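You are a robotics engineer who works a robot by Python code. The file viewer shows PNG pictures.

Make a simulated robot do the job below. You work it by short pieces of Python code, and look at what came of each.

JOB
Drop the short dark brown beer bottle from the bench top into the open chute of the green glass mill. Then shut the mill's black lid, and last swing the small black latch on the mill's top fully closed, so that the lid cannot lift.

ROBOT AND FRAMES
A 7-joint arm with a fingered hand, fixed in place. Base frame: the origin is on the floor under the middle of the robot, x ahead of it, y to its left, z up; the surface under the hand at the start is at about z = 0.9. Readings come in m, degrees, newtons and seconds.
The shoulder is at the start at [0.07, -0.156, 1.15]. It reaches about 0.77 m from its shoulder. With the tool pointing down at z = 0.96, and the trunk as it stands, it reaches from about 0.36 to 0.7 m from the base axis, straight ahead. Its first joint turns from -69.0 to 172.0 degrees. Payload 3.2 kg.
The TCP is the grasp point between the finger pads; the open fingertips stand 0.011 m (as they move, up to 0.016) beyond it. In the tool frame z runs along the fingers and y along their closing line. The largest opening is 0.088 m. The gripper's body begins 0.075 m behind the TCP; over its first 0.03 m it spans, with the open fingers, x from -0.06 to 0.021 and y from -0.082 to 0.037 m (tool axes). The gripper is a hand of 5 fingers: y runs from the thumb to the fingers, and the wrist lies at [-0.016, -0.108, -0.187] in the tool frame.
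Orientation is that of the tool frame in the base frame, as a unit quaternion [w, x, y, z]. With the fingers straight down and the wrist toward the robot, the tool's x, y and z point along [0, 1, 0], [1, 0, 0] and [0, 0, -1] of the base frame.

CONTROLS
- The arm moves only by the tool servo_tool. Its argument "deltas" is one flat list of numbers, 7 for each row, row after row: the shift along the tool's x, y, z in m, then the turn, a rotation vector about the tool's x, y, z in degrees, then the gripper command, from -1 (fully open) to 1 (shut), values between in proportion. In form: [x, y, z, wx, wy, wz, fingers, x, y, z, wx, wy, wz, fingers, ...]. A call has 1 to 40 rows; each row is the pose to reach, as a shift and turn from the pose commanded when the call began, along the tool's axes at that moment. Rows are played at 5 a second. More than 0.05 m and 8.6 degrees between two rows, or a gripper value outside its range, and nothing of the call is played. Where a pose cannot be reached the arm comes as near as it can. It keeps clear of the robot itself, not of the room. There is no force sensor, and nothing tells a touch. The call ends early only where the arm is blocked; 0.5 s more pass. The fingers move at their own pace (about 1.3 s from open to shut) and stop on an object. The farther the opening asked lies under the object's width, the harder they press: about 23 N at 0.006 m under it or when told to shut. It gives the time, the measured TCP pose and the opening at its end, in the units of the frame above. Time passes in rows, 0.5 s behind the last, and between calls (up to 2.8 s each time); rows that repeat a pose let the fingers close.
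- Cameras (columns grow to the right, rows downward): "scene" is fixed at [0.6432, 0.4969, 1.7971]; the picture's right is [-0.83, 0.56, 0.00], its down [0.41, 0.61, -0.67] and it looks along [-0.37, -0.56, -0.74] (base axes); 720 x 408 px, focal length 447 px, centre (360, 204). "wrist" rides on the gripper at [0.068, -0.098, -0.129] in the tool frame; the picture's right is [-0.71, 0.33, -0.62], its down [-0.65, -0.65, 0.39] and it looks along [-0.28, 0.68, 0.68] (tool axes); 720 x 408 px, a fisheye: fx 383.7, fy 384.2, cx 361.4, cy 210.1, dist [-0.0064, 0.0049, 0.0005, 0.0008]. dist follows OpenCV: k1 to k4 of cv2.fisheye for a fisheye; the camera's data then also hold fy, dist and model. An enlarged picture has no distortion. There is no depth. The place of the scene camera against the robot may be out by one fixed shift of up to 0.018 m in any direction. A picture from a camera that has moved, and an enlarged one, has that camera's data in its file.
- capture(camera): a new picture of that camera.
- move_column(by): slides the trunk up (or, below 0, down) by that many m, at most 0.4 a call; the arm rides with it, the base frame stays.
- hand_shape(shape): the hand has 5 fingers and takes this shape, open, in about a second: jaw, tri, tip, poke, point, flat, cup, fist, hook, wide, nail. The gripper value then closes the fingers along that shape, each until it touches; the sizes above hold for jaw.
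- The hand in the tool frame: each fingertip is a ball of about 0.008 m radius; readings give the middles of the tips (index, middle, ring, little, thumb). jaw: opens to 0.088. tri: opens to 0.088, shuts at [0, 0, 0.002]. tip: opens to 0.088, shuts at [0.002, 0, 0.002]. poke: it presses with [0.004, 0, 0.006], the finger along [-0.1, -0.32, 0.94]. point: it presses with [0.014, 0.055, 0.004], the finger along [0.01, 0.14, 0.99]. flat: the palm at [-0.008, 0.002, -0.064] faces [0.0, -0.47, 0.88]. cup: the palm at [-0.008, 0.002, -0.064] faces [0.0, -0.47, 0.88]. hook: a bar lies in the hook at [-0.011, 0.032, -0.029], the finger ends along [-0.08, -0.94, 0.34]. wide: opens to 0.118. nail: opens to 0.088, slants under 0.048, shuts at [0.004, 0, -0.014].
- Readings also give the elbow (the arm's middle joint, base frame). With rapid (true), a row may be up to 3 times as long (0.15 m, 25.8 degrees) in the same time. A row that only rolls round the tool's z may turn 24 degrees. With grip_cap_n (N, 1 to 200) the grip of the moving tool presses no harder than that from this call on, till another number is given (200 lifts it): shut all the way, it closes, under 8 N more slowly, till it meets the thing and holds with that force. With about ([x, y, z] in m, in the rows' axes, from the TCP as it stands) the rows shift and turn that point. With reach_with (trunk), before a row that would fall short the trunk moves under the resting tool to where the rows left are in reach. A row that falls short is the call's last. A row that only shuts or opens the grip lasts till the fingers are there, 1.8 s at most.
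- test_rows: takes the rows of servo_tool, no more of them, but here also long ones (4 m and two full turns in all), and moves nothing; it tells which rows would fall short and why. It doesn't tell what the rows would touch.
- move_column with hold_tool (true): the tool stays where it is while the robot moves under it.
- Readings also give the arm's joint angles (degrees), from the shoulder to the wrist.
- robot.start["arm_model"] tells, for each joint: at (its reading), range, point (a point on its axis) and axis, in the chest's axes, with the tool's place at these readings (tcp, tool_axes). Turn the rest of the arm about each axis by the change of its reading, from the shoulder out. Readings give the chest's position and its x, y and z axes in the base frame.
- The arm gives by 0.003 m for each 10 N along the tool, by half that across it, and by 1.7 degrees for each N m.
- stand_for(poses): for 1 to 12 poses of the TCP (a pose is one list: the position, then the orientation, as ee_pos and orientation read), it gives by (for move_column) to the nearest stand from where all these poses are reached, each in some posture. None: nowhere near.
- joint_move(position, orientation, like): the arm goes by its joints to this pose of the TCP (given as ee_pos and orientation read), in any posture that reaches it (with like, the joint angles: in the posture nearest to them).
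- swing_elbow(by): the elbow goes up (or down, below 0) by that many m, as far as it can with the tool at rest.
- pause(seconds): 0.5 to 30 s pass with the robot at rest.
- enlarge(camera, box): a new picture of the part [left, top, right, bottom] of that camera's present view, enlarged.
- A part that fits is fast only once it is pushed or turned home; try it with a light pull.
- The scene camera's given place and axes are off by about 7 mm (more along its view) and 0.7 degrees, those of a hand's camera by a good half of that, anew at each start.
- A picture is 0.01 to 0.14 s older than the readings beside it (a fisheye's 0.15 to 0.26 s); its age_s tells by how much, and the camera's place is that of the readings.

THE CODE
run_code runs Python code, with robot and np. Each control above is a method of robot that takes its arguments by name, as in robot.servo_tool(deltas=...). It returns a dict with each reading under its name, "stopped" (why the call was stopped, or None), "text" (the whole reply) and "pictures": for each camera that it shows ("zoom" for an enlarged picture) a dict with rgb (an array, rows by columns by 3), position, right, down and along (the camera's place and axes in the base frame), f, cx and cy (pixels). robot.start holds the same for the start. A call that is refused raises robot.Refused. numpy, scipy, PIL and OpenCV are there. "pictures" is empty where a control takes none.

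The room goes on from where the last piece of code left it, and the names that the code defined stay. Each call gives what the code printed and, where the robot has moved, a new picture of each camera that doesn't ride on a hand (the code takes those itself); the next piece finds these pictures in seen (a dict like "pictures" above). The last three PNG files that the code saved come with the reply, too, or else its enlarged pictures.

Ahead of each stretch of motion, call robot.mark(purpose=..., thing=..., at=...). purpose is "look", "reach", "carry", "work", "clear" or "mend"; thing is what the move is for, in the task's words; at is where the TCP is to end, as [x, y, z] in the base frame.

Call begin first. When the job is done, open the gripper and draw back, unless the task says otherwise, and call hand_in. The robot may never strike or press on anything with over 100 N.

Request:
begin()

```text
The code runs in /workdir/runs/start0.
t: 0.0
ee_pos: [0.5618, -0.3095, 1.042]
orientation: [0.0, 0.707, 0.707, -0.001]
finger_gap: 0.0878
shape: jaw
fingertips: [[0.0089, 0.0505, -0.0007], [-0.0097, 0.0519, 0.0033], [-0.0282, 0.0511, -0.0012], [-0.0457, 0.0463, -0.0198], [0.0004, -0.0528, 0.0019]]
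joint angles: [154.0, 10.6, -21.7, 91.8, 30.9, -29.2, -46.9]
elbow: [0.1996, -0.2129, 1.3553]
trunk travel left (down, up): [-0.775, 0.065]
chest position: [0.0011, -0.0007, 1.1504]
chest axes: [[1.0, 0.0009, -0.0008], [-0.0009, 1.0, 0.0014], [0.0008, -0.0014, 1.0]]
at 0 s; pictures: scene
```

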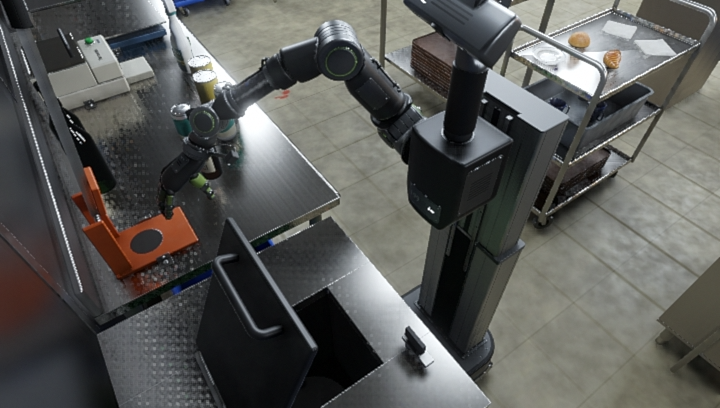

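```python
import numpy as np, json
from PIL import Image
print({k:(v if k not in('pictures',) else None) for k,v in robot.start.items()})
p=robot.start['pictures']['scene']
print({k:v for k,v in p.items() if k!='rgb'})
w=robot.capture(camera='wrist')
pw=w['pictures']['wrist']
print({k:v for k,v in pw.items() if k!='rgb'})
Image.fromarray(pw['rgb']).resize((1440,816),Image.LANCZOS).save('w0.png')
z=robot.enlarge(camera='scene',box=[130,60,310,240])
Image.fromarray(z['pictures']['zoom']['rgb']).save('z0.png')
print({k:v for k,v in z['pictures']['zoom'].items() if k!='rgb'}, z['pictures']['zoom']['rgb'].shape)
z=robot.enlarge(camera='scene',box=[170,200,500,408])
Image.fromarray(z['pictures']['zoom']['rgb']).save('z1.png')
```

```text
{'stopped': None, 'text': 't: 0.0\nee_pos: [0.5618, -0.3095, 1.042]\norientation: [0.0, 0.707, 0.707, -0.001]\nfinger_gap: 0.0878\nshape: jaw\nfingertips: [[0.0089, 0.0505, -0.0007], [-0.0097, 0.0519, 0.0033], [-0.0282, 0.0511, -0.0012], [-0.0457, 0.0463, -0.0198], [0.0004, -0.0528, 0.0019]]\njoint angles: [154.0, 10.6, -21.7, 91.8, 30.9, -29.2, -46.9]\nelbow: [0.1996, -0.2129, 1.3553]\ntrunk travel left (down, up): [-0.775, 0.065]\nchest position: [0.0011, -0.0007, 1.1504]\nchest axes: [[1.0, 0.0009, -0.0008], [-0.0009, 1.0, 0.0014], [0.0008, -0.0014, 1.0]]', 't': 0.0, 'ee_pos': [0.5618, -0.3095, 1.042], 'orientation': [0.0, 0.707, 0.707, -0.001], 'finger_gap': 0.0878, 'shape': 'jaw', 'fingertips': [[0.0089, 0.0505, -0.0007], [-0.0097, 0.0519, 0.0033], [-0.0282, 0.0511, -0.0012], [-0.0457, 0.0463, -0.0198], [0.0004, -0.0528, 0.0019]], 'joint angles': [154.0, 10.6, -21.7, 91.8, 30.9, -29.2, -46.9], 'elbow': [0.1996, -0.2129, 1.3553], 'trunk travel left (down, up)': [-0.775, 0.065], 'chest position': [0.0011, -0.0007, 1.1504], 'chest axes': [[1.0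, 0.0009, -0.0008], [-0.0009, 1.0, 0.0014], [0.0008, -0.0014, 1.0]], 'pictures': None, 'arm_model': {'at': [153.99, 10.58, -21.7, 91.79, 30.93, -29.24, -46.88], 'range': [[-66.0, 170.0], [-23.0, 147.0], [-147.0, 147.0], [2.0, 144.0], [-164.0, 164.0], [-115.0, 115.0], [-172.0, 172.0]], 'point': [[0.0691, -0.0885, 0.0004], [0.0691, -0.1541, 0.0005], [0.1012, -0.1677, 0.0664], [0.1987, -0.2097, 0.2071], [0.2882, -0.2498, 0.1836], [0.451, -0.3235, 0.0818], [0.4842, -0.3236, 0.0379]], 'axis': [[0.0, -1.0, 0.0014], [0.8991, -0.0006, -0.4378], [0.4304, -0.1824, 0.884], [0.4071, 0.9133, -0.0097], [0.7918, -0.3582, -0.4948], [-0.5833, -0.6839, -0.4383], [0.6023, -0.0021, -0.7982]], 'slides': [False, False, False, False, False, False, False], 'tcp': [0.5589, -0.3078, -0.1049], 'tool_axes': [[0.0009, 1.0, -0.002], [1.0, -0.0009, 0.0007], [0.0007, -0.002, -1.0]]}}
{'position': array([0.6432, 0.4969, 1.7971]), 'right': array([-0.8316,  0.5554,  0.    ]), 'down': array([ 0.4104,  0.6144, -0.6739]), 'along': array([-0.3743, -0.5604, -0.7388]), 'f': 446.9, 'cx': 360.0, 'cy': 204.0, 'age_s': 0.087}
{'position': array([ 0.464 , -0.2417,  1.171 ]), 'right': array([ 0.3328, -0.7083,  0.6225]), 'down': array([-0.6541, -0.649 , -0.3887]), 'along': array([ 0.6792, -0.2778, -0.6793]), 'f': 383.7, 'cx': 361.4, 'cy': 210.1, 'fy': 384.2, 'dist': array([-0.0064,  0.0049,  0.0005,  0.0008]), 'model': 'fisheye', 'age_s': 0.194}
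{'position': array([0.6432, 0.4969, 1.7971]), 'right': array([-0.8316,  0.5554,  0.    ]), 'down': array([ 0.4104,  0.6144, -0.6739]), 'along': array([-0.3743, -0.5604, -0.7388]), 'f': 1012.9, 'cx': 677.3, 'cy': 326.4, 'age_s': 0.087} (408, 720, 3)
at 0 s; pictures: w0.png, z0.png, z1.png
```

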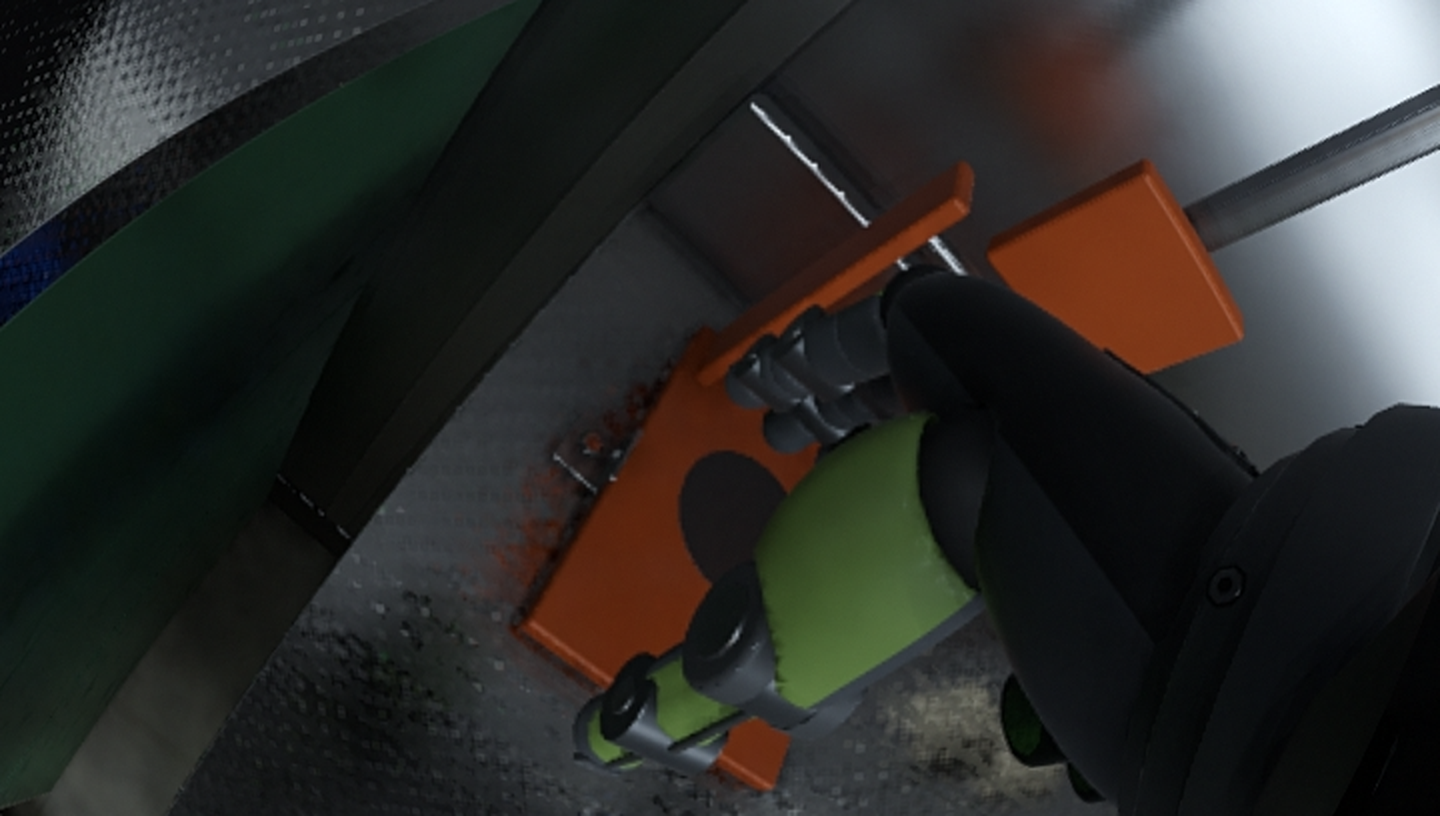

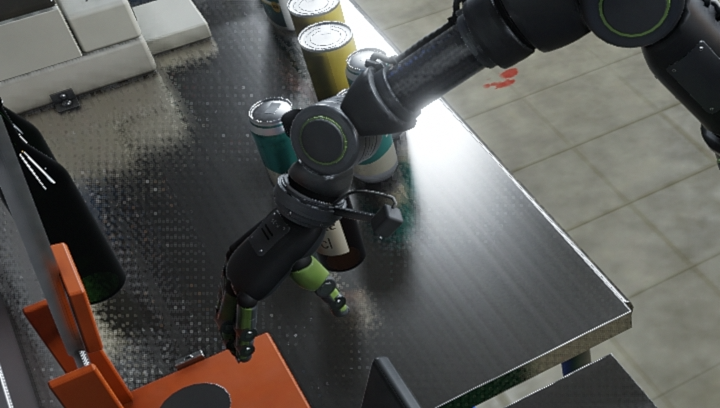

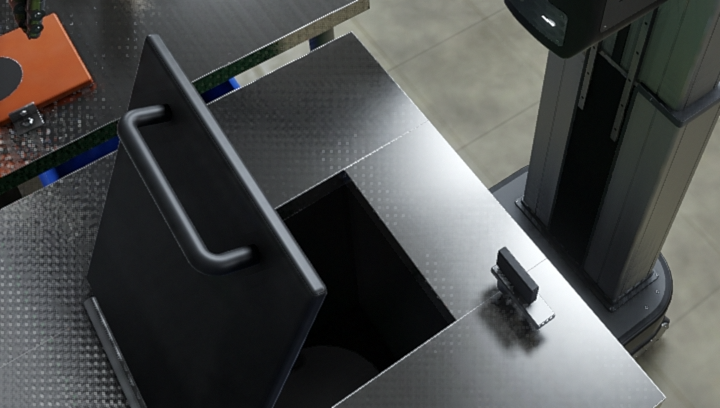

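```python
from scipy.spatial.transform import Rotation as Rot
import cv2
def zoom(box,name,cam='scene',scale=2,gamma=1.0):
    z=robot.enlarge(camera=cam,box=box)['pictures']['zoom']
    im=z['rgb']
    if gamma!=1: im=(255*(im/255.)**gamma).astype(np.uint8)
    Image.fromarray(im).resize((im.shape[1]*scale,im.shape[0]*scale),Image.LANCZOS).save(name)
    return z
zb=zoom([150,110,290,210],'a.png',gamma=0.6)
zl=zoom([360,310,480,378],'b.png',gamma=0.7)
zc=zoom([170,200,500,408],'c.png',gamma=0.5)
for z in(zb,zl,zc): print(z['f'],z['cx'],z['cy'],z['rgb'].shape)
```

```text
1823.2 931.2 383.5 (408, 720, 3)
2681.2 0.0 -636.0 (408, 720, 3)
876.5 409.0 7.8 (408, 720, 3)
at 0 s; pictures: a.png, b.png, c.png
```

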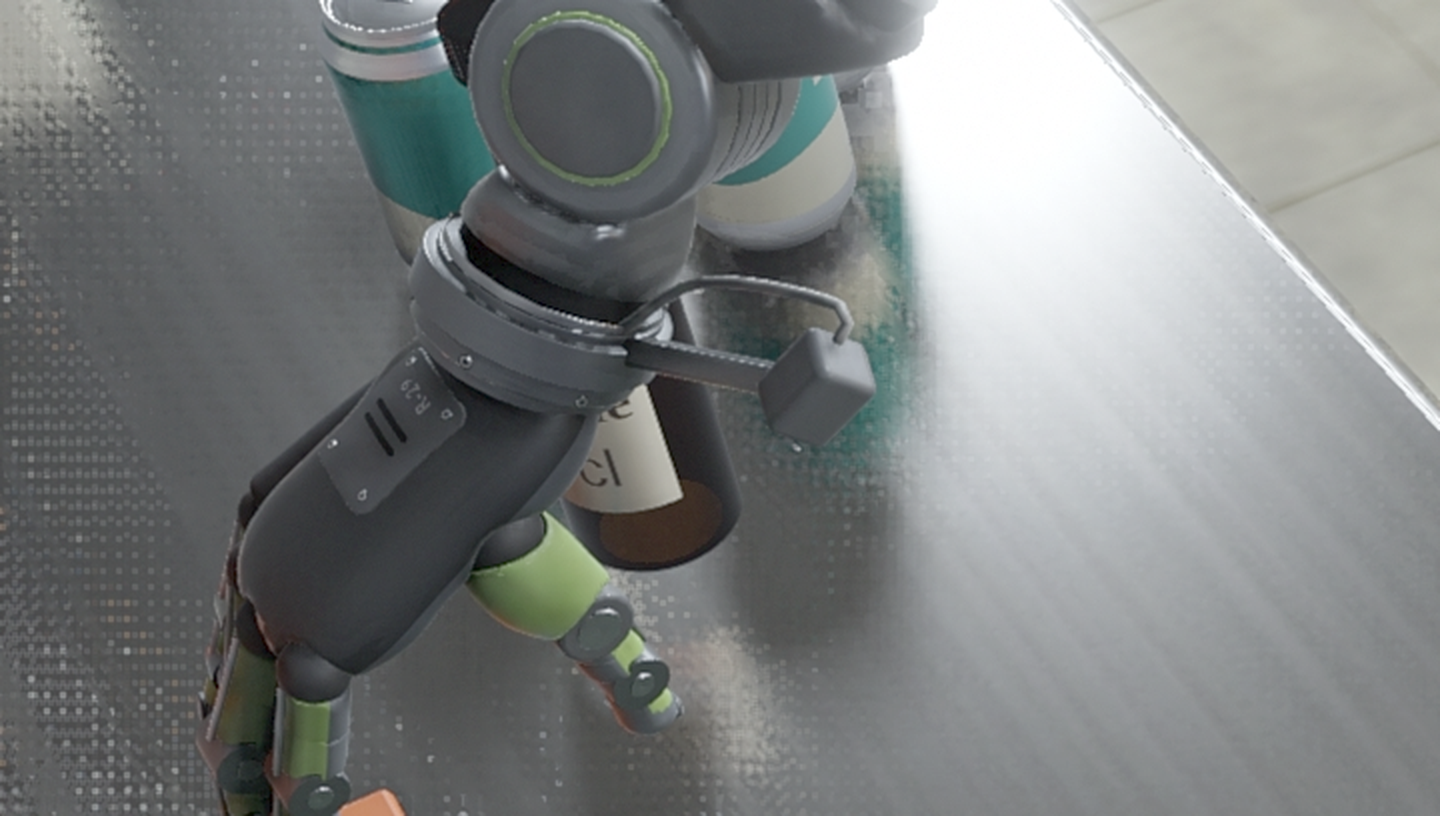

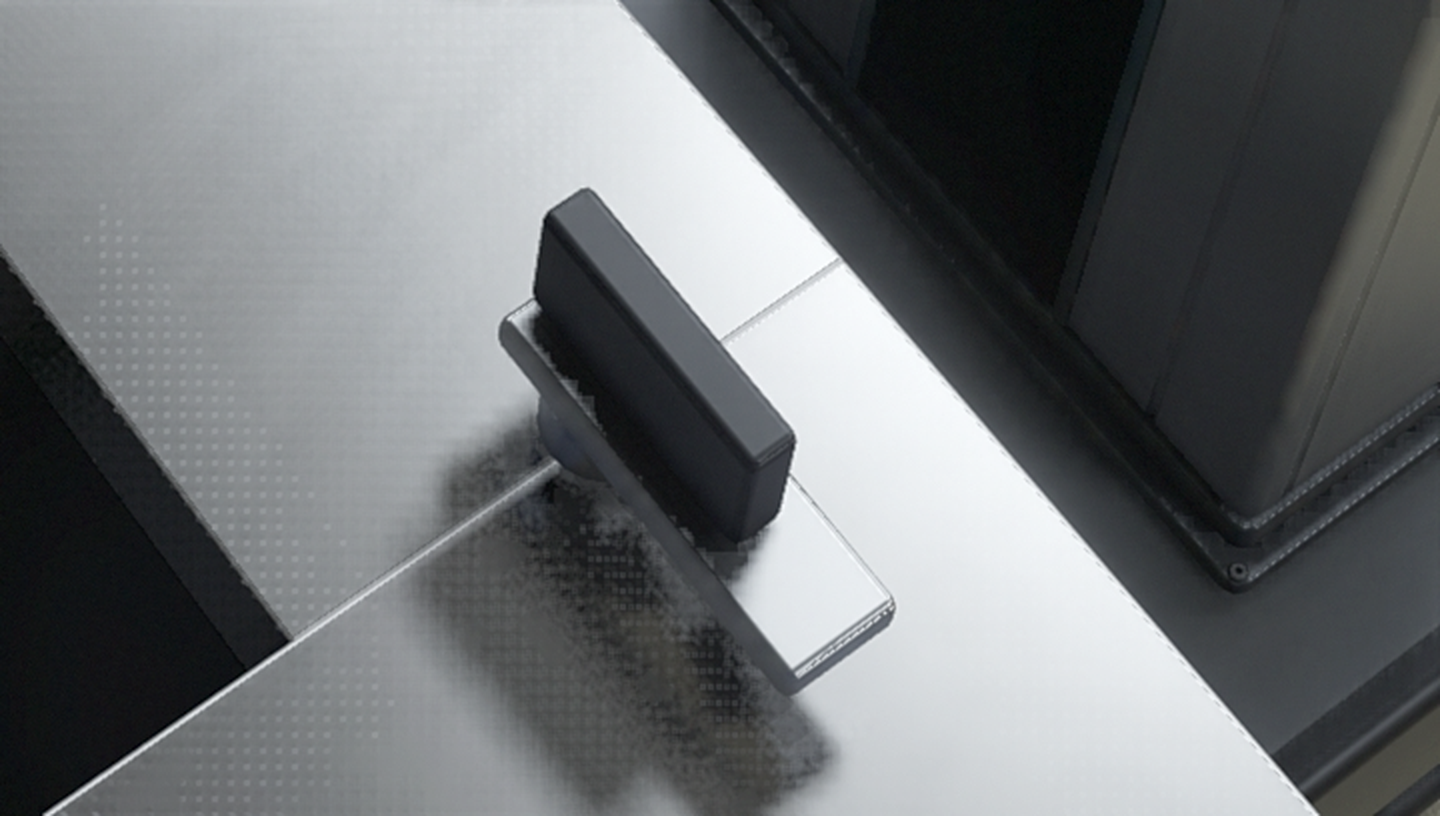

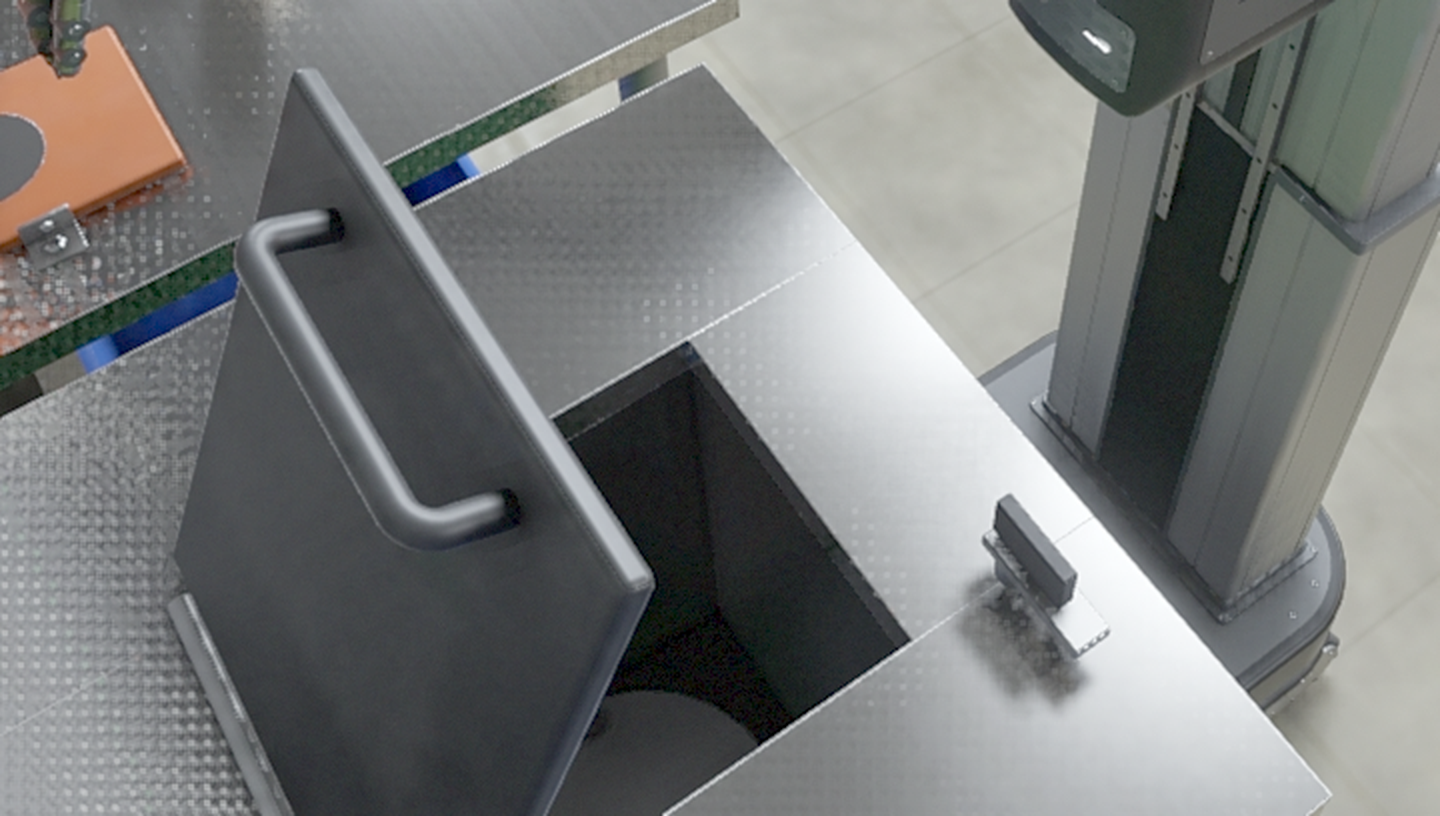

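```python
def ray(p,u,v):
    if p.get('model')=='fisheye':
        K=np.array([[p['f'],0,p['cx']],[0,p['fy'],p['cy']],[0,0,1]])
        x=(u-p['cx'])/p['f']; y=(v-p['cy'])/p['fy']
        td=np.hypot(x,y); th=td; k=p['dist']
        for i in range(20):
            th=td/(1+k[0]*th**2+k[1]*th**4+k[2]*th**6+k[3]*th**8)
        d=np.array([x/td*np.sin(th),y/td*np.sin(th),np.cos(th)])
    else:
        d=np.array([(u-p['cx'])/p['f'],(v-p['cy'])/p['f'],1.])
    d=d[0]*np.array(p['right'])+d[1]*np.array(p['down'])+d[2]*np.array(p['along'])
    return np.array(p['position']),d/np.linalg.norm(d)
def hit(p,u,v,val,ax=2):
    o,d=ray(p,u,v); return o+d*(val-o[ax])/d[ax]
def proj(p,X):
    X=np.array(X,float)-p['position']
    c=np.array([X@p['right'],X@p['down'],X@p['along']])
    if p.get('model')=='fisheye':
        r=np.hypot(c[0],c[1]); th=np.arctan2(r,c[2]); k=p['dist']
        td=th*(1+k[0]*th**2+k[1]*th**4+k[2]*th**6+k[3]*th**8)
        return np.array([p['cx']+p['f']*td*c[0]/r,p['cy']+p['fy']*td*c[1]/r])
    return np.array([p['cx']+p['f']*c[0]/c[2],p['cy']+p['f']*c[1]/c[2]])
def tri(rays):
    A=np.zeros((3,3));b=np.zeros(3)
    for o,d in rays:
        M=np.eye(3)-np.outer(d,d);A+=M;b+=M@o
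    X=np.linalg.solve(A,b)
    return X,[np.linalg.norm(np.cross(X-o,d)) for o,d in rays]
np.set_printoptions(precision=4,suppress=True)
ps=p
print('bottle base',hit(zb,655/2,515/2,0.9))
print('bottle base front',hit(zb,655/2,570/2,0.9), hit(zb,740/2,505/2,0.9), hit(zb,575/2,530/2,0.9))
print('bench corner',hit(ps,340,195,0.9),hit(ps,97,318,0.9))
for h in(0.85,0.9,0.95,1.0):
    print(h)
    for n,(u,v) in dict(c1=(703,65),c2=(1331,795),e=(0,415),h1=(689,341),h2=(911,640),h3=(663,815),lid0=(175,555),latch=(1010,585)).items():
        print('  ',n,hit(zc,u/2,v/2,h))
# mill top edge from wrist picture
for u,v in[(0,265),(110,180),(260,90),(440,2)]:
    print([hit(pw,u/2,v/2,h)[:2] for h in (0.9,0.95,1.0)])
# orange base corners
print(tri([ray(pw,520/2,625/2),ray(zc,186/2,160/2)]))
print(tri([ray(pw,768/2,783/2),ray(zc,108/2,28/2)]))
# fingertips
R0=Rot.from_quat([0.707,0.707,-0.001,0]).as_matrix()
for t in robot.start['fingertips']:
    X=np.array(robot.start['ee_pos'])+R0@np.array(t)
    print(X,proj(zb,X)*2,proj(pw,X)*2, proj(zc,X)*2)
zz=zoom([0,0,330,187],'a.png',gamma=0.6)
zz2=zoom([0,150,330,337],'b.png',gamma=0.6)
Image.fromarray((255*(pw['rgb']/255.)**0.55).astype(np.uint8)).resize((1440,816),Image.LANCZOS).save('c.png')
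```

```text
bottle base [ 0.4782 -0.5227  0.9   ]
bottle base front [ 0.4885 -0.4961  0.9   ] [ 0.4511 -0.5108  0.9   ] [ 0.5046 -0.5311  0.9   ]
bench corner [ 0.216  -0.2424  0.9   ] [ 0.8597 -0.2227  0.9   ]
0.85
   c1 [ 0.258  -0.2274  0.85  ]
   c2 [0.2463 0.3832 0.85  ]
   e [ 0.757  -0.2244  0.85  ]
   h1 [ 0.3835 -0.0373  0.85  ]
   h2 [0.3798 0.1949 0.85  ]
   h3 [0.5403 0.1987 0.85  ]
   lid0 [ 0.7003 -0.0787  0.85  ]
   latch [0.3148 0.2002 0.85  ]
0.9
   c1 [ 0.2784 -0.1892  0.9   ]
   c2 [0.2672 0.3892 0.9   ]
   e [ 0.751  -0.1863  0.9   ]
   h1 [ 0.3972 -0.0091  0.9   ]
   h2 [0.3937 0.2109 0.9   ]
   h3 [0.5458 0.2145 0.9   ]
   lid0 [ 0.6973 -0.0484  0.9   ]
   latch [0.3321 0.2159 0.9   ]
0.95
   c1 [ 0.2987 -0.1509  0.95  ]
   c2 [0.2882 0.3952 0.95  ]
   e [ 0.745  -0.1482  0.95  ]
   h1 [0.4109 0.0191 0.95  ]
   h2 [0.4076 0.2268 0.95  ]
   h3 [0.5512 0.2302 0.95  ]
   lid0 [ 0.6942 -0.018   0.95  ]
   latch [0.3495 0.2315 0.95  ]
1.0
   c1 [ 0.319  -0.1127  1.    ]
   c2 [0.3091 0.4012 1.    ]
   e [ 0.739  -0.1101  1.    ]
   h1 [0.4246 0.0473 1.    ]
   h2 [0.4215 0.2428 1.    ]
   h3 [0.5566 0.246  1.    ]
   lid0 [0.6912 0.0124 1.    ]
   latch [0.3668 0.2472 1.    ]
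[array([ 0.5409, -0.0692]), array([ 0.5267, -0.101 ]), array([ 0.5125, -0.1328])]
[array([ 0.6002, -0.068 ]), array([ 0.575, -0.1  ]), array([ 0.5499, -0.1321])]
[array([ 0.6892, -0.0693]), array([ 0.6476, -0.1011]), array([ 0.6061, -0.1329])]
[array([ 0.8331, -0.0694]), array([ 0.765 , -0.1012]), array([ 0.6969, -0.133 ])]
(array([ 0.5931, -0.3261,  0.8722]), [np.float64(0.003993204423737974), np.float64(0.0039932044237379625)])
(array([ 0.5994, -0.4845,  0.8617]), [np.float64(0.000863807594196267), np.float64(0.0008638075941964213)])
[ 0.6123 -0.3006  1.0426] [364.8002 787.7549] [764.6271 386.8738] [98.0317 25.5779]
[ 0.6137 -0.3192  1.0386] [342.7572 758.502 ] [802.8695 433.9677] [87.4346 11.5146]
[ 0.6129 -0.3377  1.0432] [319.6608 706.6876] [856.9492 471.825 ] [ 76.331  -13.3951]
[ 0.6081 -0.3552  1.0618] [296.1716 617.5022] [943.0752 499.916 ] [ 65.0386 -56.2708]
[ 0.509  -0.3091  1.0402] [707.6188 628.8856] [626.2285 756.751 ] [262.8411 -50.7982]
at 0 s; pictures: a.png, b.png, c.png
```

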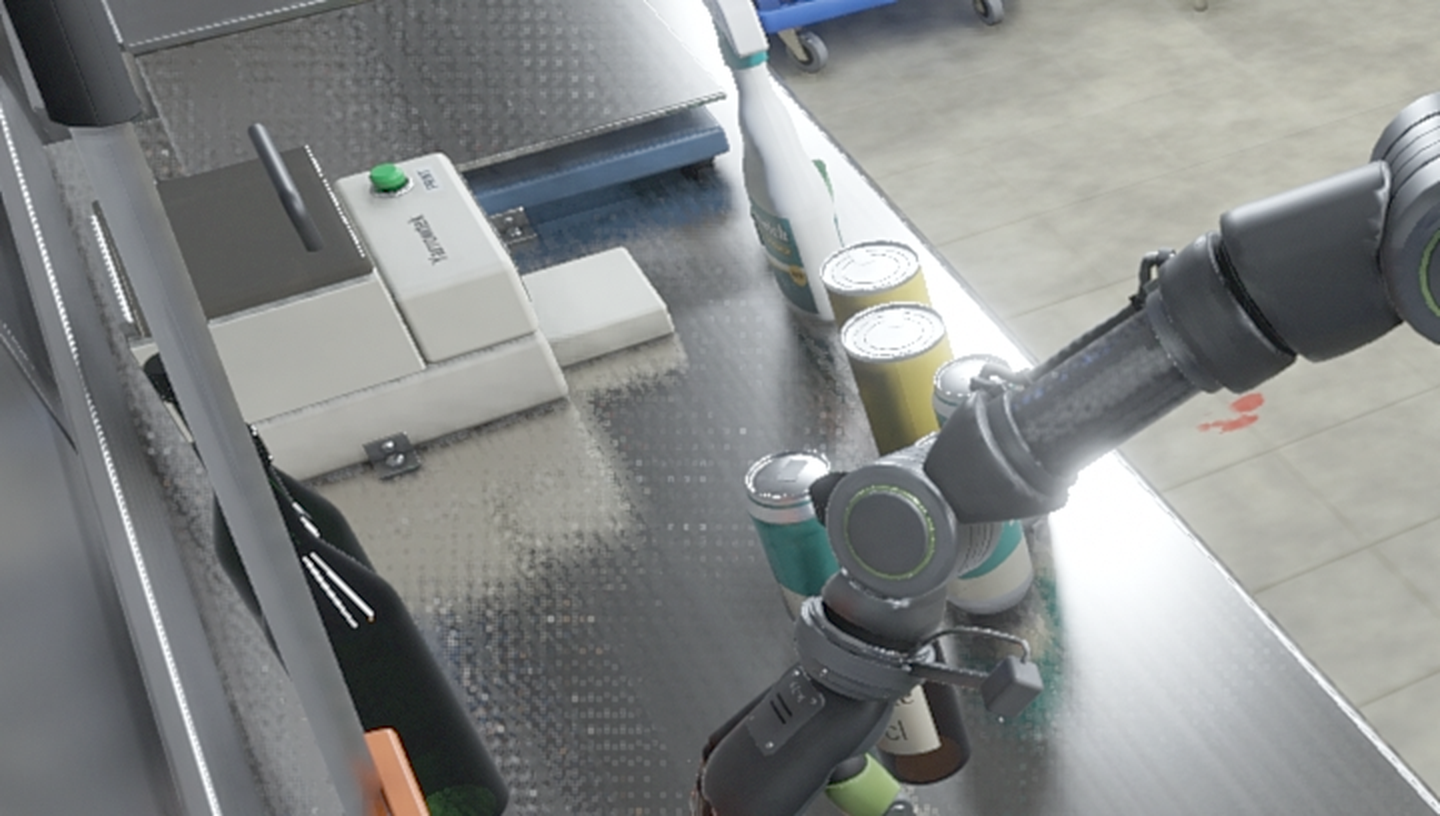

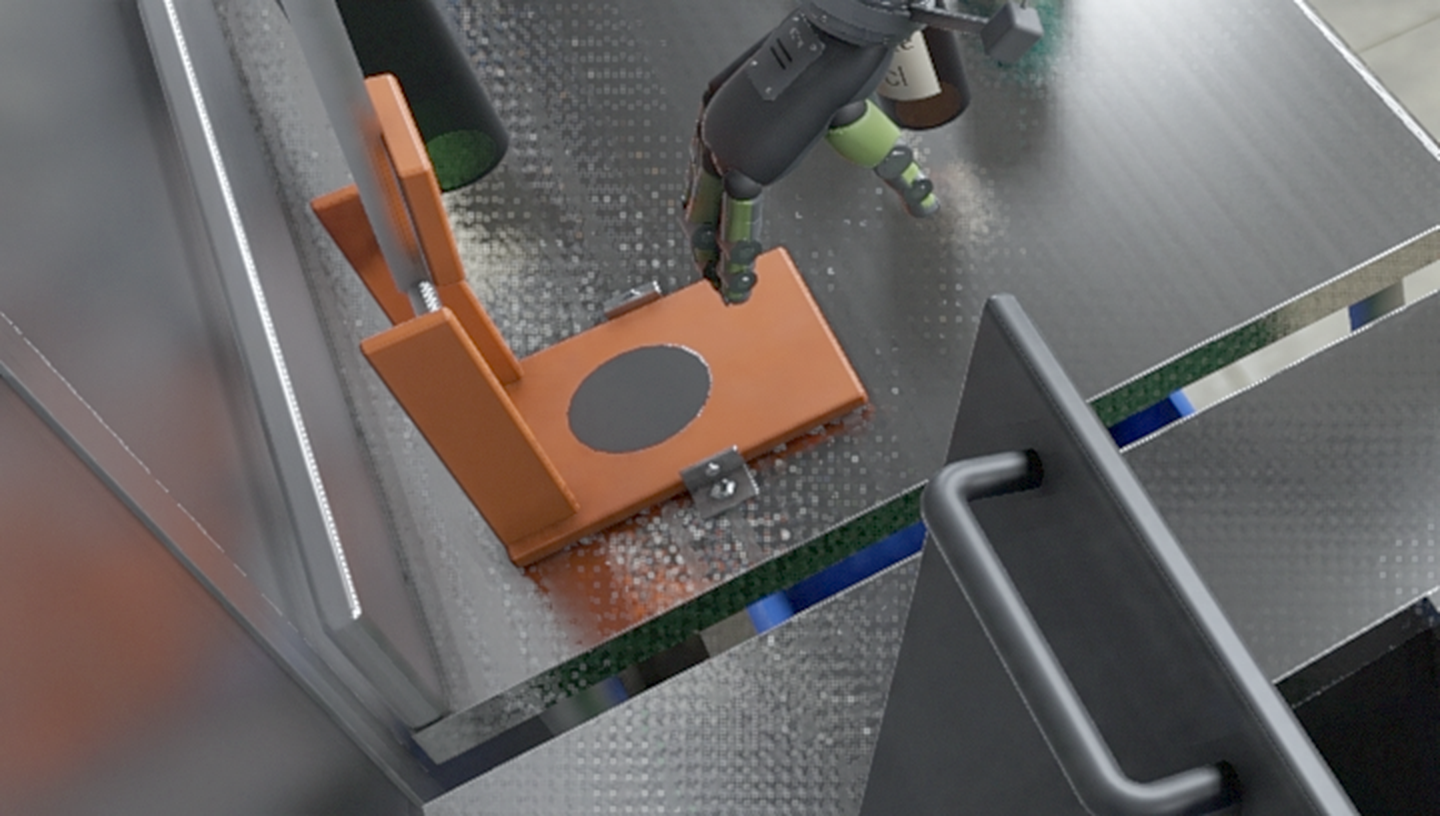

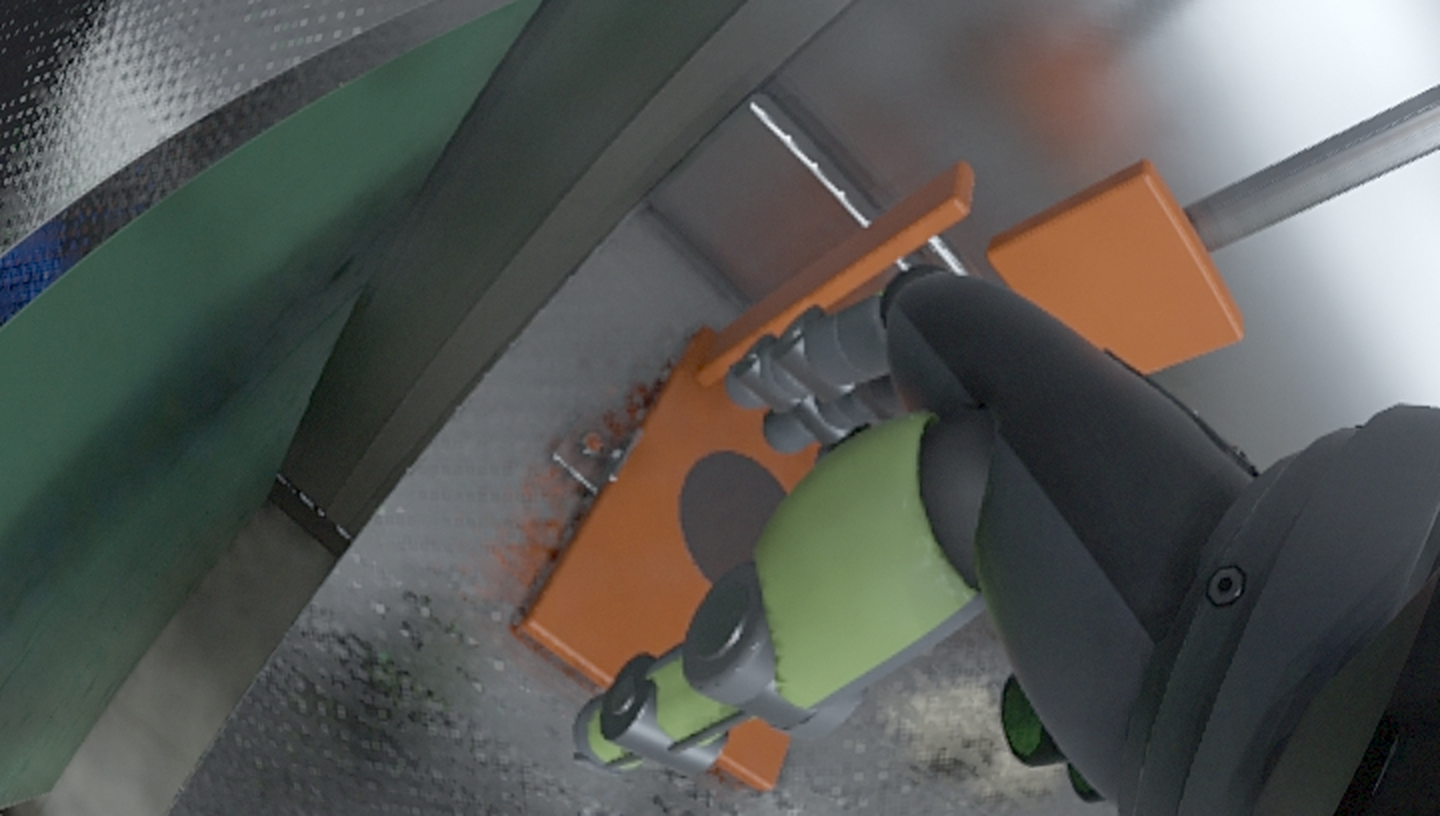

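```python
zh=zoom([130,160,250,228],'a.png',gamma=0.6)
zlid=zoom([160,210,400,346],'b.png',gamma=0.5)
zlid2=zoom([160,272,400,408],'c.png',gamma=0.5)
for t in robot.start['fingertips']:
    X=np.array(robot.start['ee_pos'])+R0@np.array(t)
    print(proj(zh,X)*2)
for z in(zh,zlid,zlid2): print(z['f'],z['cx'],z['cy'])
```

```text
[557.628  558.5222]
[525.2115 515.5029]
[491.246  439.3046]
[456.7028 308.1484]
[1061.7774  324.8889]
2681.2 1380.0 264.0
1340.6 600.0 -18.0
1340.6 600.0 -204.0
at 0 s; pictures: a.png, b.png, c.png
```

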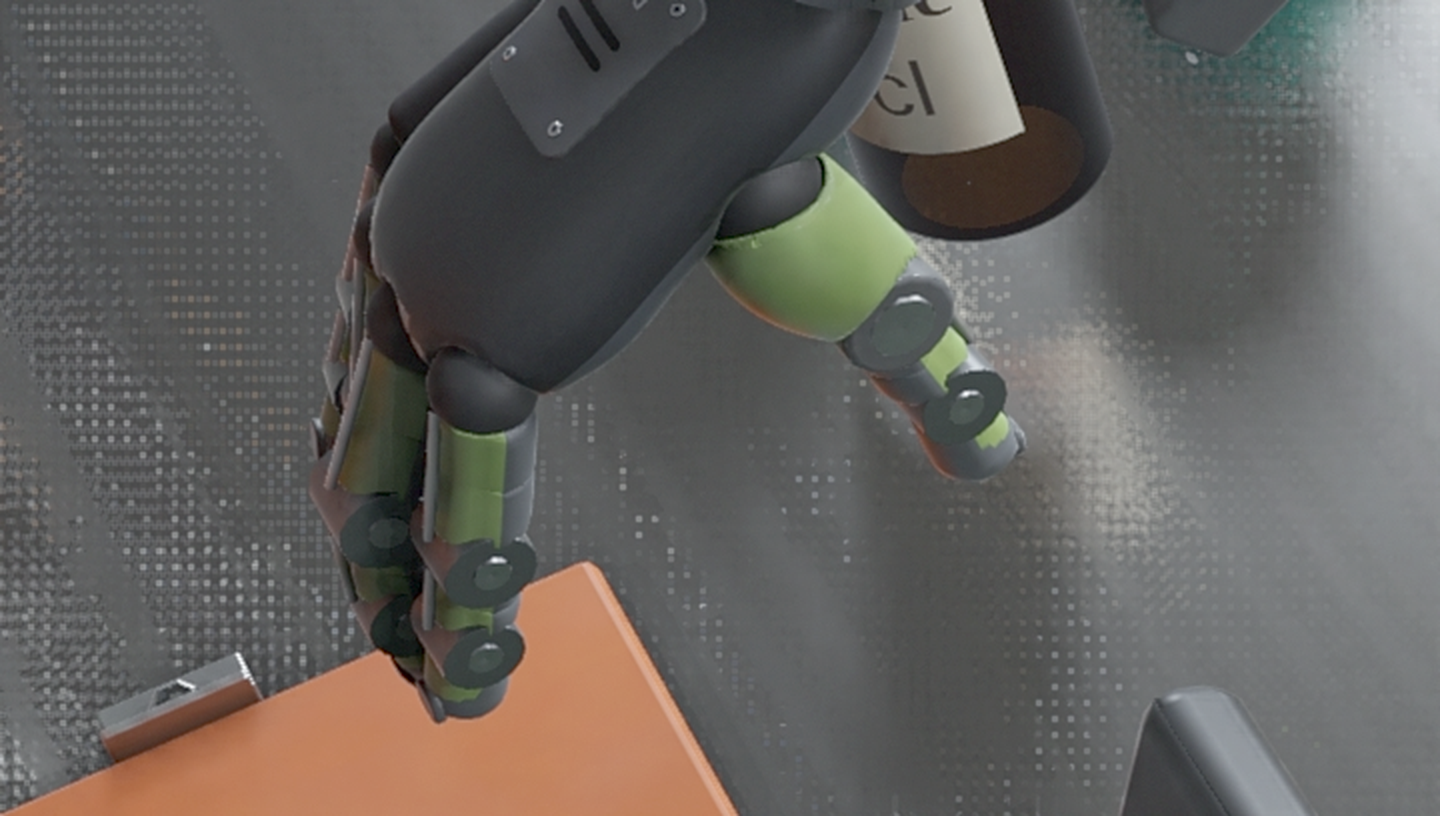

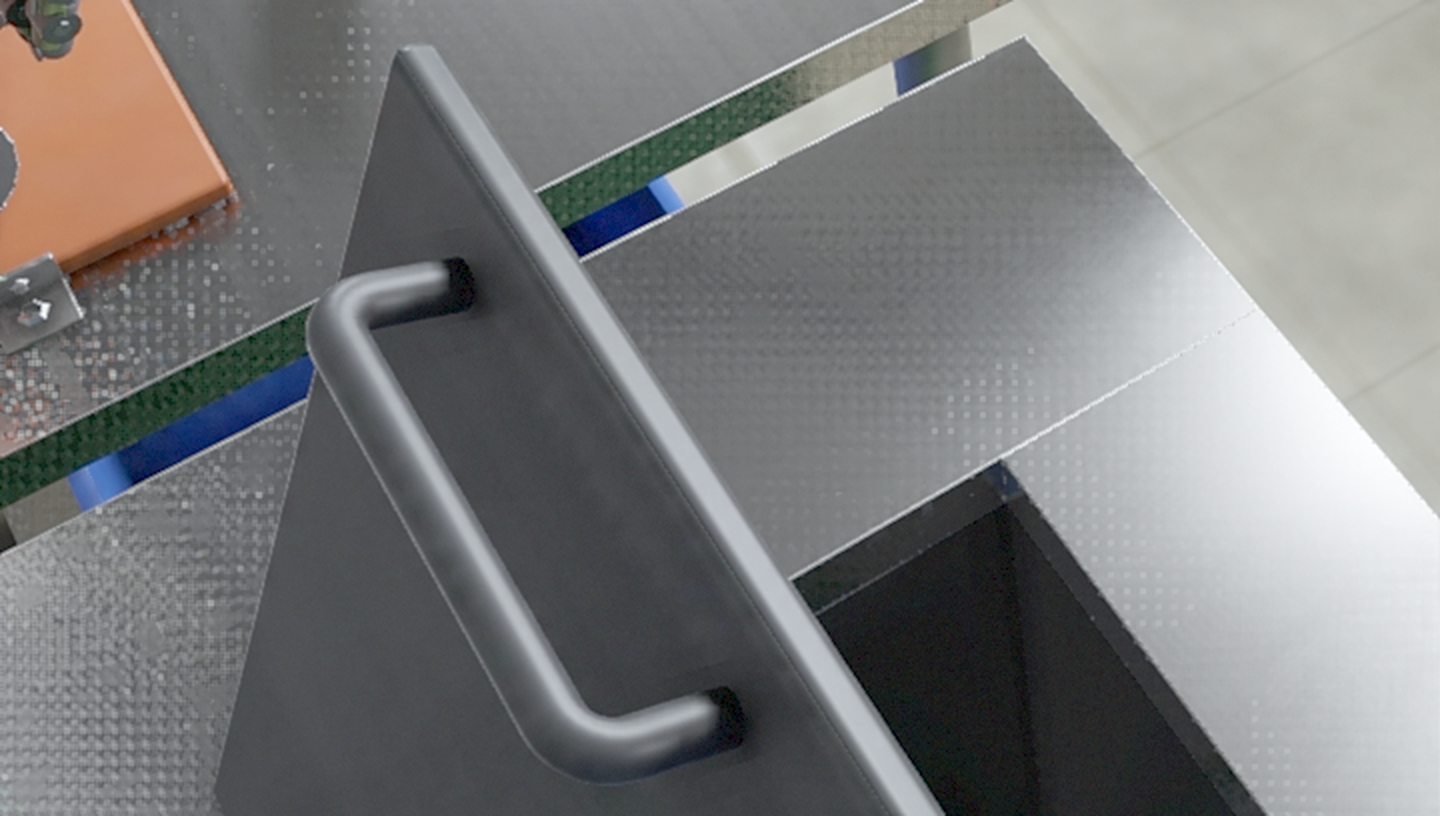

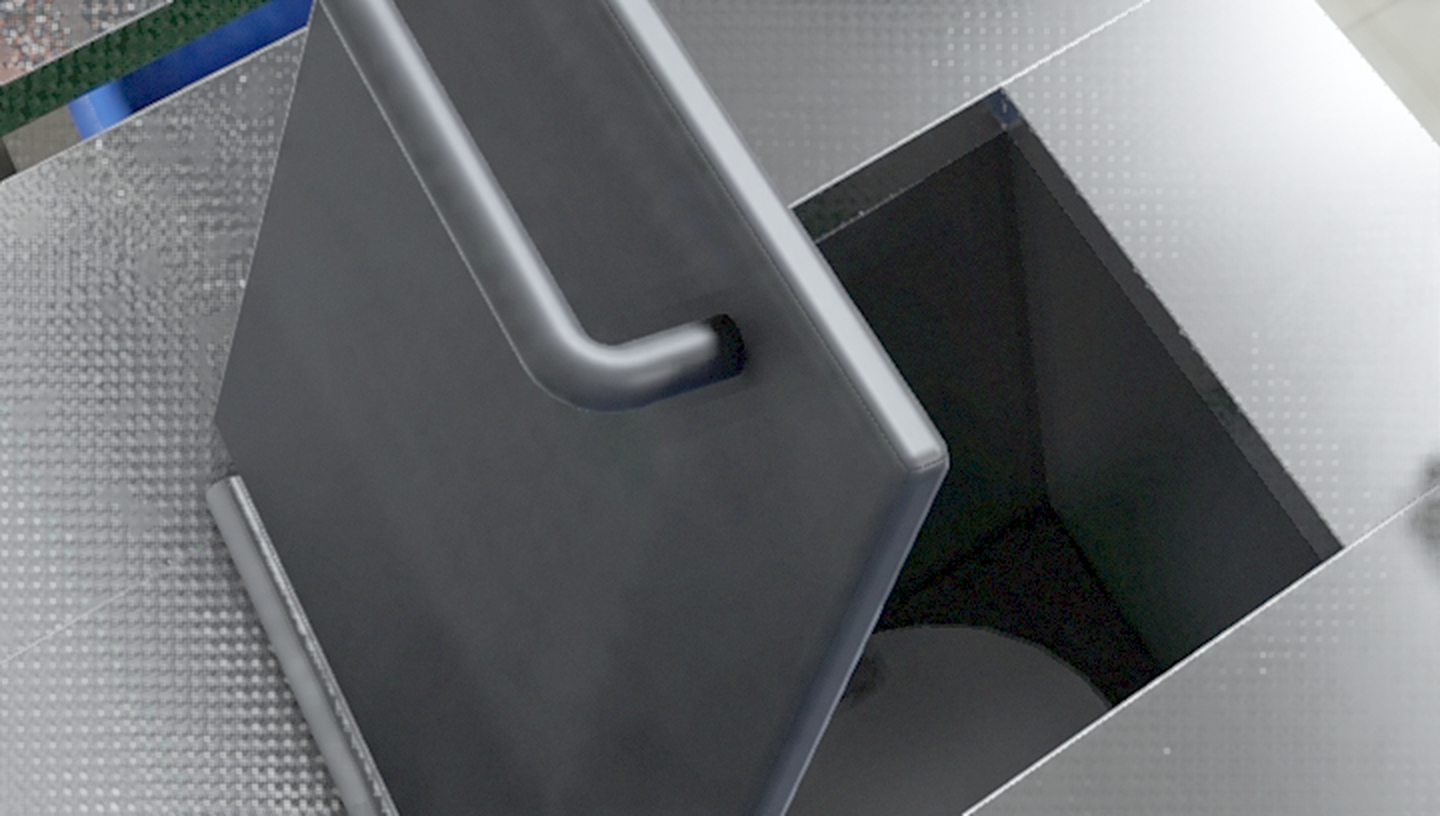

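```python
from scipy.optimize import least_squares
def corr(p,x,pivot=None):
    q=dict(p); R=Rot.from_rotvec(x[3:6]).as_matrix()
    q['position']=np.array(p['position'])+x[:3]
    for k in('right','down','along'): q[k]=R@np.array(p[k])
    return q
def qR(q): return Rot.from_quat([q[1],q[2],q[3],q[0]]).as_matrix()
def corrw(p,x,Rt):
    return corr(p,np.r_[Rt@x[:3],Rt@x[3:6]])
tips0=[np.array(robot.start['ee_pos'])+R0@np.array(t) for t in robot.start['fingertips']]
# lines: (pic,(u,v),(pic2,(u,v)), dir)
lines=[((zlid,1026,37),(zlid2,0,182),0),
       ((zlid,1026,37),(zc,1331,795),1),
       ((zlid2,1440,487),(zlid2,965,815),0),
       ((zlid,1256,311),(zlid2,0,662),0),
       ((zlid2,1001,88),(zlid2,1343,548),1),
       ((zlid,432,50),(zlid2,946,449),1),
       ((zz2,1440,226),(zz2,417,731),0)]
def res(x):
    r=[]
    xs=x[:6]; xw=x[6:12]; yaw=x[12]; H=x[13]; ye=x[14]
    r+=list(xs[:3]/0.012)+list(xs[3:]/np.radians(0.6))+list(xw[:3]/0.003)+list(xw[3:]/np.radians(0.4))+[yaw/np.radians(0.5)]
    z=corr(zh,xs)
    r+=list((proj(z,tips0[0])*2-[466,678])/6)+list((proj(z,tips0[4])*2-[972,438])/6)
    Ry=Rot.from_rotvec([0,0,yaw]).as_matrix()
    for a,b,ax in lines:
        d1=ray(corr(a[0],xs),a[1]/2,a[2]/2)[1];d2=ray(corr(b[0],xs),b[1]/2,b[2]/2)[1]
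        n=np.cross(d1,d2); 
        r.append(n@Ry[:,ax]/0.0008)
    w=corrw(pw,xw,R0)
    r+=list((proj(w,tips0[0])*2-[750,382])/6)+list((proj(w,tips0[1])*2-[788,430])/6)
    for u,v in[(0,265),(110,180),(260,90),(440,2)]:
        r.append((hit(w,u/2,v/2,H)@Ry[:,1]-ye)/0.002)
    r.append((hit(corr(zlid,xs),1026/2,37/2,H)@Ry[:,1]-ye)/0.001)
    for a,b in[((520,625),(186,160)),((768,783),(108,28))]:
        r.append(tri([ray(w,a[0]/2,a[1]/2),ray(corr(zc,xs),b[0]/2,b[1]/2)])[1][0]/0.002)
    return np.array(r)
s=least_squares(res,np.r_[np.zeros(13),0.98,-0.12]);x=s.x
print(x[:3],np.degrees(x[3:6]),x[6:9],np.degrees(x[9:12]),np.degrees(x[12]),x[13:]);print(s.fun)
xs=x[:6];xw=x[6:12];H=x[13]
C=lambda p:corr(p,xs)
w=corrw(pw,xw,R0)
for a,b in[((520,625),(186,160)),((768,783),(108,28))]:
    print('orange',tri([ray(w,a[0]/2,a[1]/2),ray(C(zc),b[0]/2,b[1]/2)]))
for n,(u,v) in dict(c1=(703,65),c2=(1331,795),e=(0,415),h1=(689,341),h2=(911,640),h3=(663,815),lid0=(175,555),latch=(1010,585)).items():
    print('  ',n,hit(C(zc),u/2,v/2,H))
l0=hit(C(zlid2),216/2,420/2,H+0.008);print(l0)
l1=hit(C(zlid),400/2,50/2,l0[1],1);print('far top corner',l1,np.linalg.norm(l1-l0),np.degrees(np.arctan2(l1[2]-l0[2],l0[0]-l1[0])))
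print('near top corner',hit(C(zlid2),910/2,468/2,l1[2]))
for h in (0.86,0.88,0.9):
  print('bottle',hit(C(zh),992/2,167/2,h+0.005),hit(C(zh),1112/2,140/2,h+0.003),hit(C(zh),985/2,240/2,h))
```

```text
[-0.0104 -0.007   0.0102] [-0.1032  0.195  -0.7919] [-0.0025 -0.0003 -0.0018] [-0.0943 -0.1517  0.0329] 0.19821850701868138 [ 0.9936 -0.1326]
[-0.8632 -0.5839  0.8464 -0.172   0.325  -1.3198 -0.8428 -0.0948 -0.6118
 -0.2359 -0.3793  0.0822  0.3964 -0.0563  0.1541  0.2076 -0.2939 -0.9956
 -0.7515 -0.7495 -0.0736 -0.3196  1.6934  1.0148  0.2651  0.1355  0.363
 -0.0044  0.0567  0.3948 -0.1381 -0.3156  0.0011  0.6999  0.3804]
orange (array([ 0.5736, -0.3161,  0.9097]), [np.float64(0.0013998493713938413), np.float64(0.0013998493713938483)])
orange (array([ 0.5753, -0.4445,  0.9194]), [np.float64(0.0007607959082388691), np.float64(0.0007607959082390086)])
   c1 [ 0.2896 -0.1309  0.9936]
   c2 [0.2872 0.3953 0.9936]
   e [ 0.7194 -0.1331  0.9936]
   h1 [0.4001 0.0318 0.9936]
   h2 [0.3998 0.2318 0.9936]
   h3 [0.5381 0.2333 0.9936]
   lid0 [ 0.6723 -0.0072  0.9936]
   latch [0.3439 0.237  0.9936]
[ 0.6724 -0.0014  1.0016]
far top corner [ 0.5456 -0.0014  1.2793] 0.3053301808183192 65.46536801565587
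near top corner [0.545  0.2587 1.2793]
bottle [ 0.4408 -0.5787  0.865 ] [ 0.4113 -0.5731  0.863 ] [ 0.4514 -0.5601  0.86  ]
bottle [ 0.4449 -0.556   0.885 ] [ 0.4159 -0.5506  0.883 ] [ 0.4553 -0.5379  0.88  ]
bottle [ 0.449  -0.5333  0.905 ] [ 0.4206 -0.5281  0.903 ] [ 0.4591 -0.5157  0.9   ]
at 0 s; pictures: none, as the robot has not moved
```

```python
from scipy.interpolate import CubicSpline, PchipInterpolator
from scipy.spatial.transform import RotationSpline, Slerp
RD=np.array([[0,1,0],[1,0,0],[0,0,-1.]])
def Rz(a): return Rot.from_euler('z',a,degrees=True).as_matrix()
def Ry(a): return Rot.from_euler('y',a,degrees=True).as_matrix()
def Rx(a): return Rot.from_euler('x',a,degrees=True).as_matrix()
def Rq(R):
    q=Rot.from_matrix(R).as_quat(); return [float(q[3]),float(q[0]),float(q[1]),float(q[2])]
S=dict(p=np.array(robot.start['ee_pos']),R=qR(robot.start['orientation']),g=-1.0,last=robot.start)
def plan(wps,step=0.035,astep=6.5,ease=True,start=None):
    # wps: list of (p,R,g); smooth path through them
    st=start or (S['p'],S['R'],S['g'])
    P=np.array([st[0]]+[w[0] for w in wps],float); Rs=Rot.from_matrix([st[1]]+[w[1] for w in wps]); G=[st[2]]+[w[2] for w in wps]
    d=[max(np.linalg.norm(P[i+1]-P[i])/step,np.degrees((Rs[i].inv()*Rs[i+1]).magnitude())/astep,1e-3) for i in range(len(P)-1)]
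    t=np.r_[0,np.cumsum(d)]
    f=PchipInterpolator(t,P); sl=Slerp(t,Rs)
    T=t[-1]
    n=int(np.ceil(T+(2 if ease else 0)))
    v=np.ones(n)
    if ease and n>=4: v[0]=v[-1]=0.35; v[1]=v[-2]=0.75
    tt=np.minimum(np.cumsum(v)/v.sum()*T,T)
    return [(f(a),sl(a).as_matrix(),float(np.interp(a,t,G))) for a in tt]
def rows(poses):
    out=[]
    for p_,R_,g in poses:
        out+=list(S['R'].T@(np.array(p_)-S['p']))+list(np.degrees(Rot.from_matrix(S['R'].T@R_).as_rotvec()))+[g]
    return [float(a) for a in out]
def show(r):
    print({k:r.get(k) for k in('t','ee_pos','orientation','finger_gap','joint angles','elbow','chest position','stopped')})
def go(poses,**kw):
    r=robot.servo_tool(deltas=rows(poses),**kw)
    S['p'],S['R'],S['g']=np.array(poses[-1][0],float),poses[-1][1],poses[-1][2]; S['last']=r
    e=np.array(r['ee_pos'])-S['p']; ea=np.degrees(Rot.from_matrix(qR(r['orientation'])@S['R'].T).as_rotvec())
    show(r); print('err',e,ea)
    if r['stopped']: print(r['text'])
    return r
def test(poses): print(robot.test_rows(deltas=rows(poses))['text'])
for h in(0.9,1.0,1.05,1.08,1.1,1.13,1.16): print(h,proj(C(zb),[0.449,-0.533,h])*2)
print('chute floor',hit(C(zlid2),1048/2,505/2,0.0318,1),hit(C(zlid2),1048/2,505/2,0.40,0))
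print('can',hit(C(zb),775/2,195/2,0.9),hit(C(zb),440/2,235/2,0.9))
Rg=Rz(-25)@RD
path1=plan([([0.545,-0.34,1.115],Rz(-4)@RD,-1),([0.50,-0.43,1.165],Rz(-14)@RD,-1),([0.449,-0.533,1.165],Rg,-1)])
print(len(path1));test(path1)
```

```text
0.9 [663.7588 532.0704]
1.0 [592.7793 318.2546]
1.05 [554.0158 201.485 ]
1.08 [529.592  127.9117]
1.1 [512.7929  77.3068]
1.13 [486.7793  -1.0554]
1.16 [459.7363 -82.5187]
chute floor [0.3977 0.0318 0.647 ] [0.4    0.0363 0.6585]
can [ 0.3392 -0.6904  0.9   ] [ 0.4567 -0.7409  0.9   ]
11
every row is in reach
fingertips at the last pose, as now bent (base frame): [[0.496, -0.545, 1.167], [0.49, -0.563, 1.163], [0.481, -0.579, 1.167], [0.47, -0.594, 1.186], [0.4, -0.51, 1.164]]
at 0 s; pictures: scene
```

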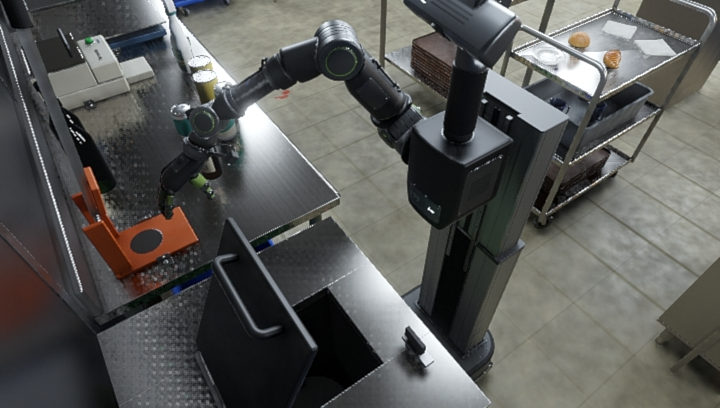

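```python
zt=zoom([150,85,270,153],'a.png',gamma=0.55)
for h in(1.05,1.08,1.1,1.13,1.16): print(h,proj(C(zt),[0.449,-0.533,h])*2)
```

```text
1.05 [595.8887 596.353 ]
1.08 [559.971 488.156]
1.1 [535.2662 413.7363]
1.13 [497.0107 298.4969]
1.16 [457.2412 178.6968]
at 0 s; pictures: a.png
```

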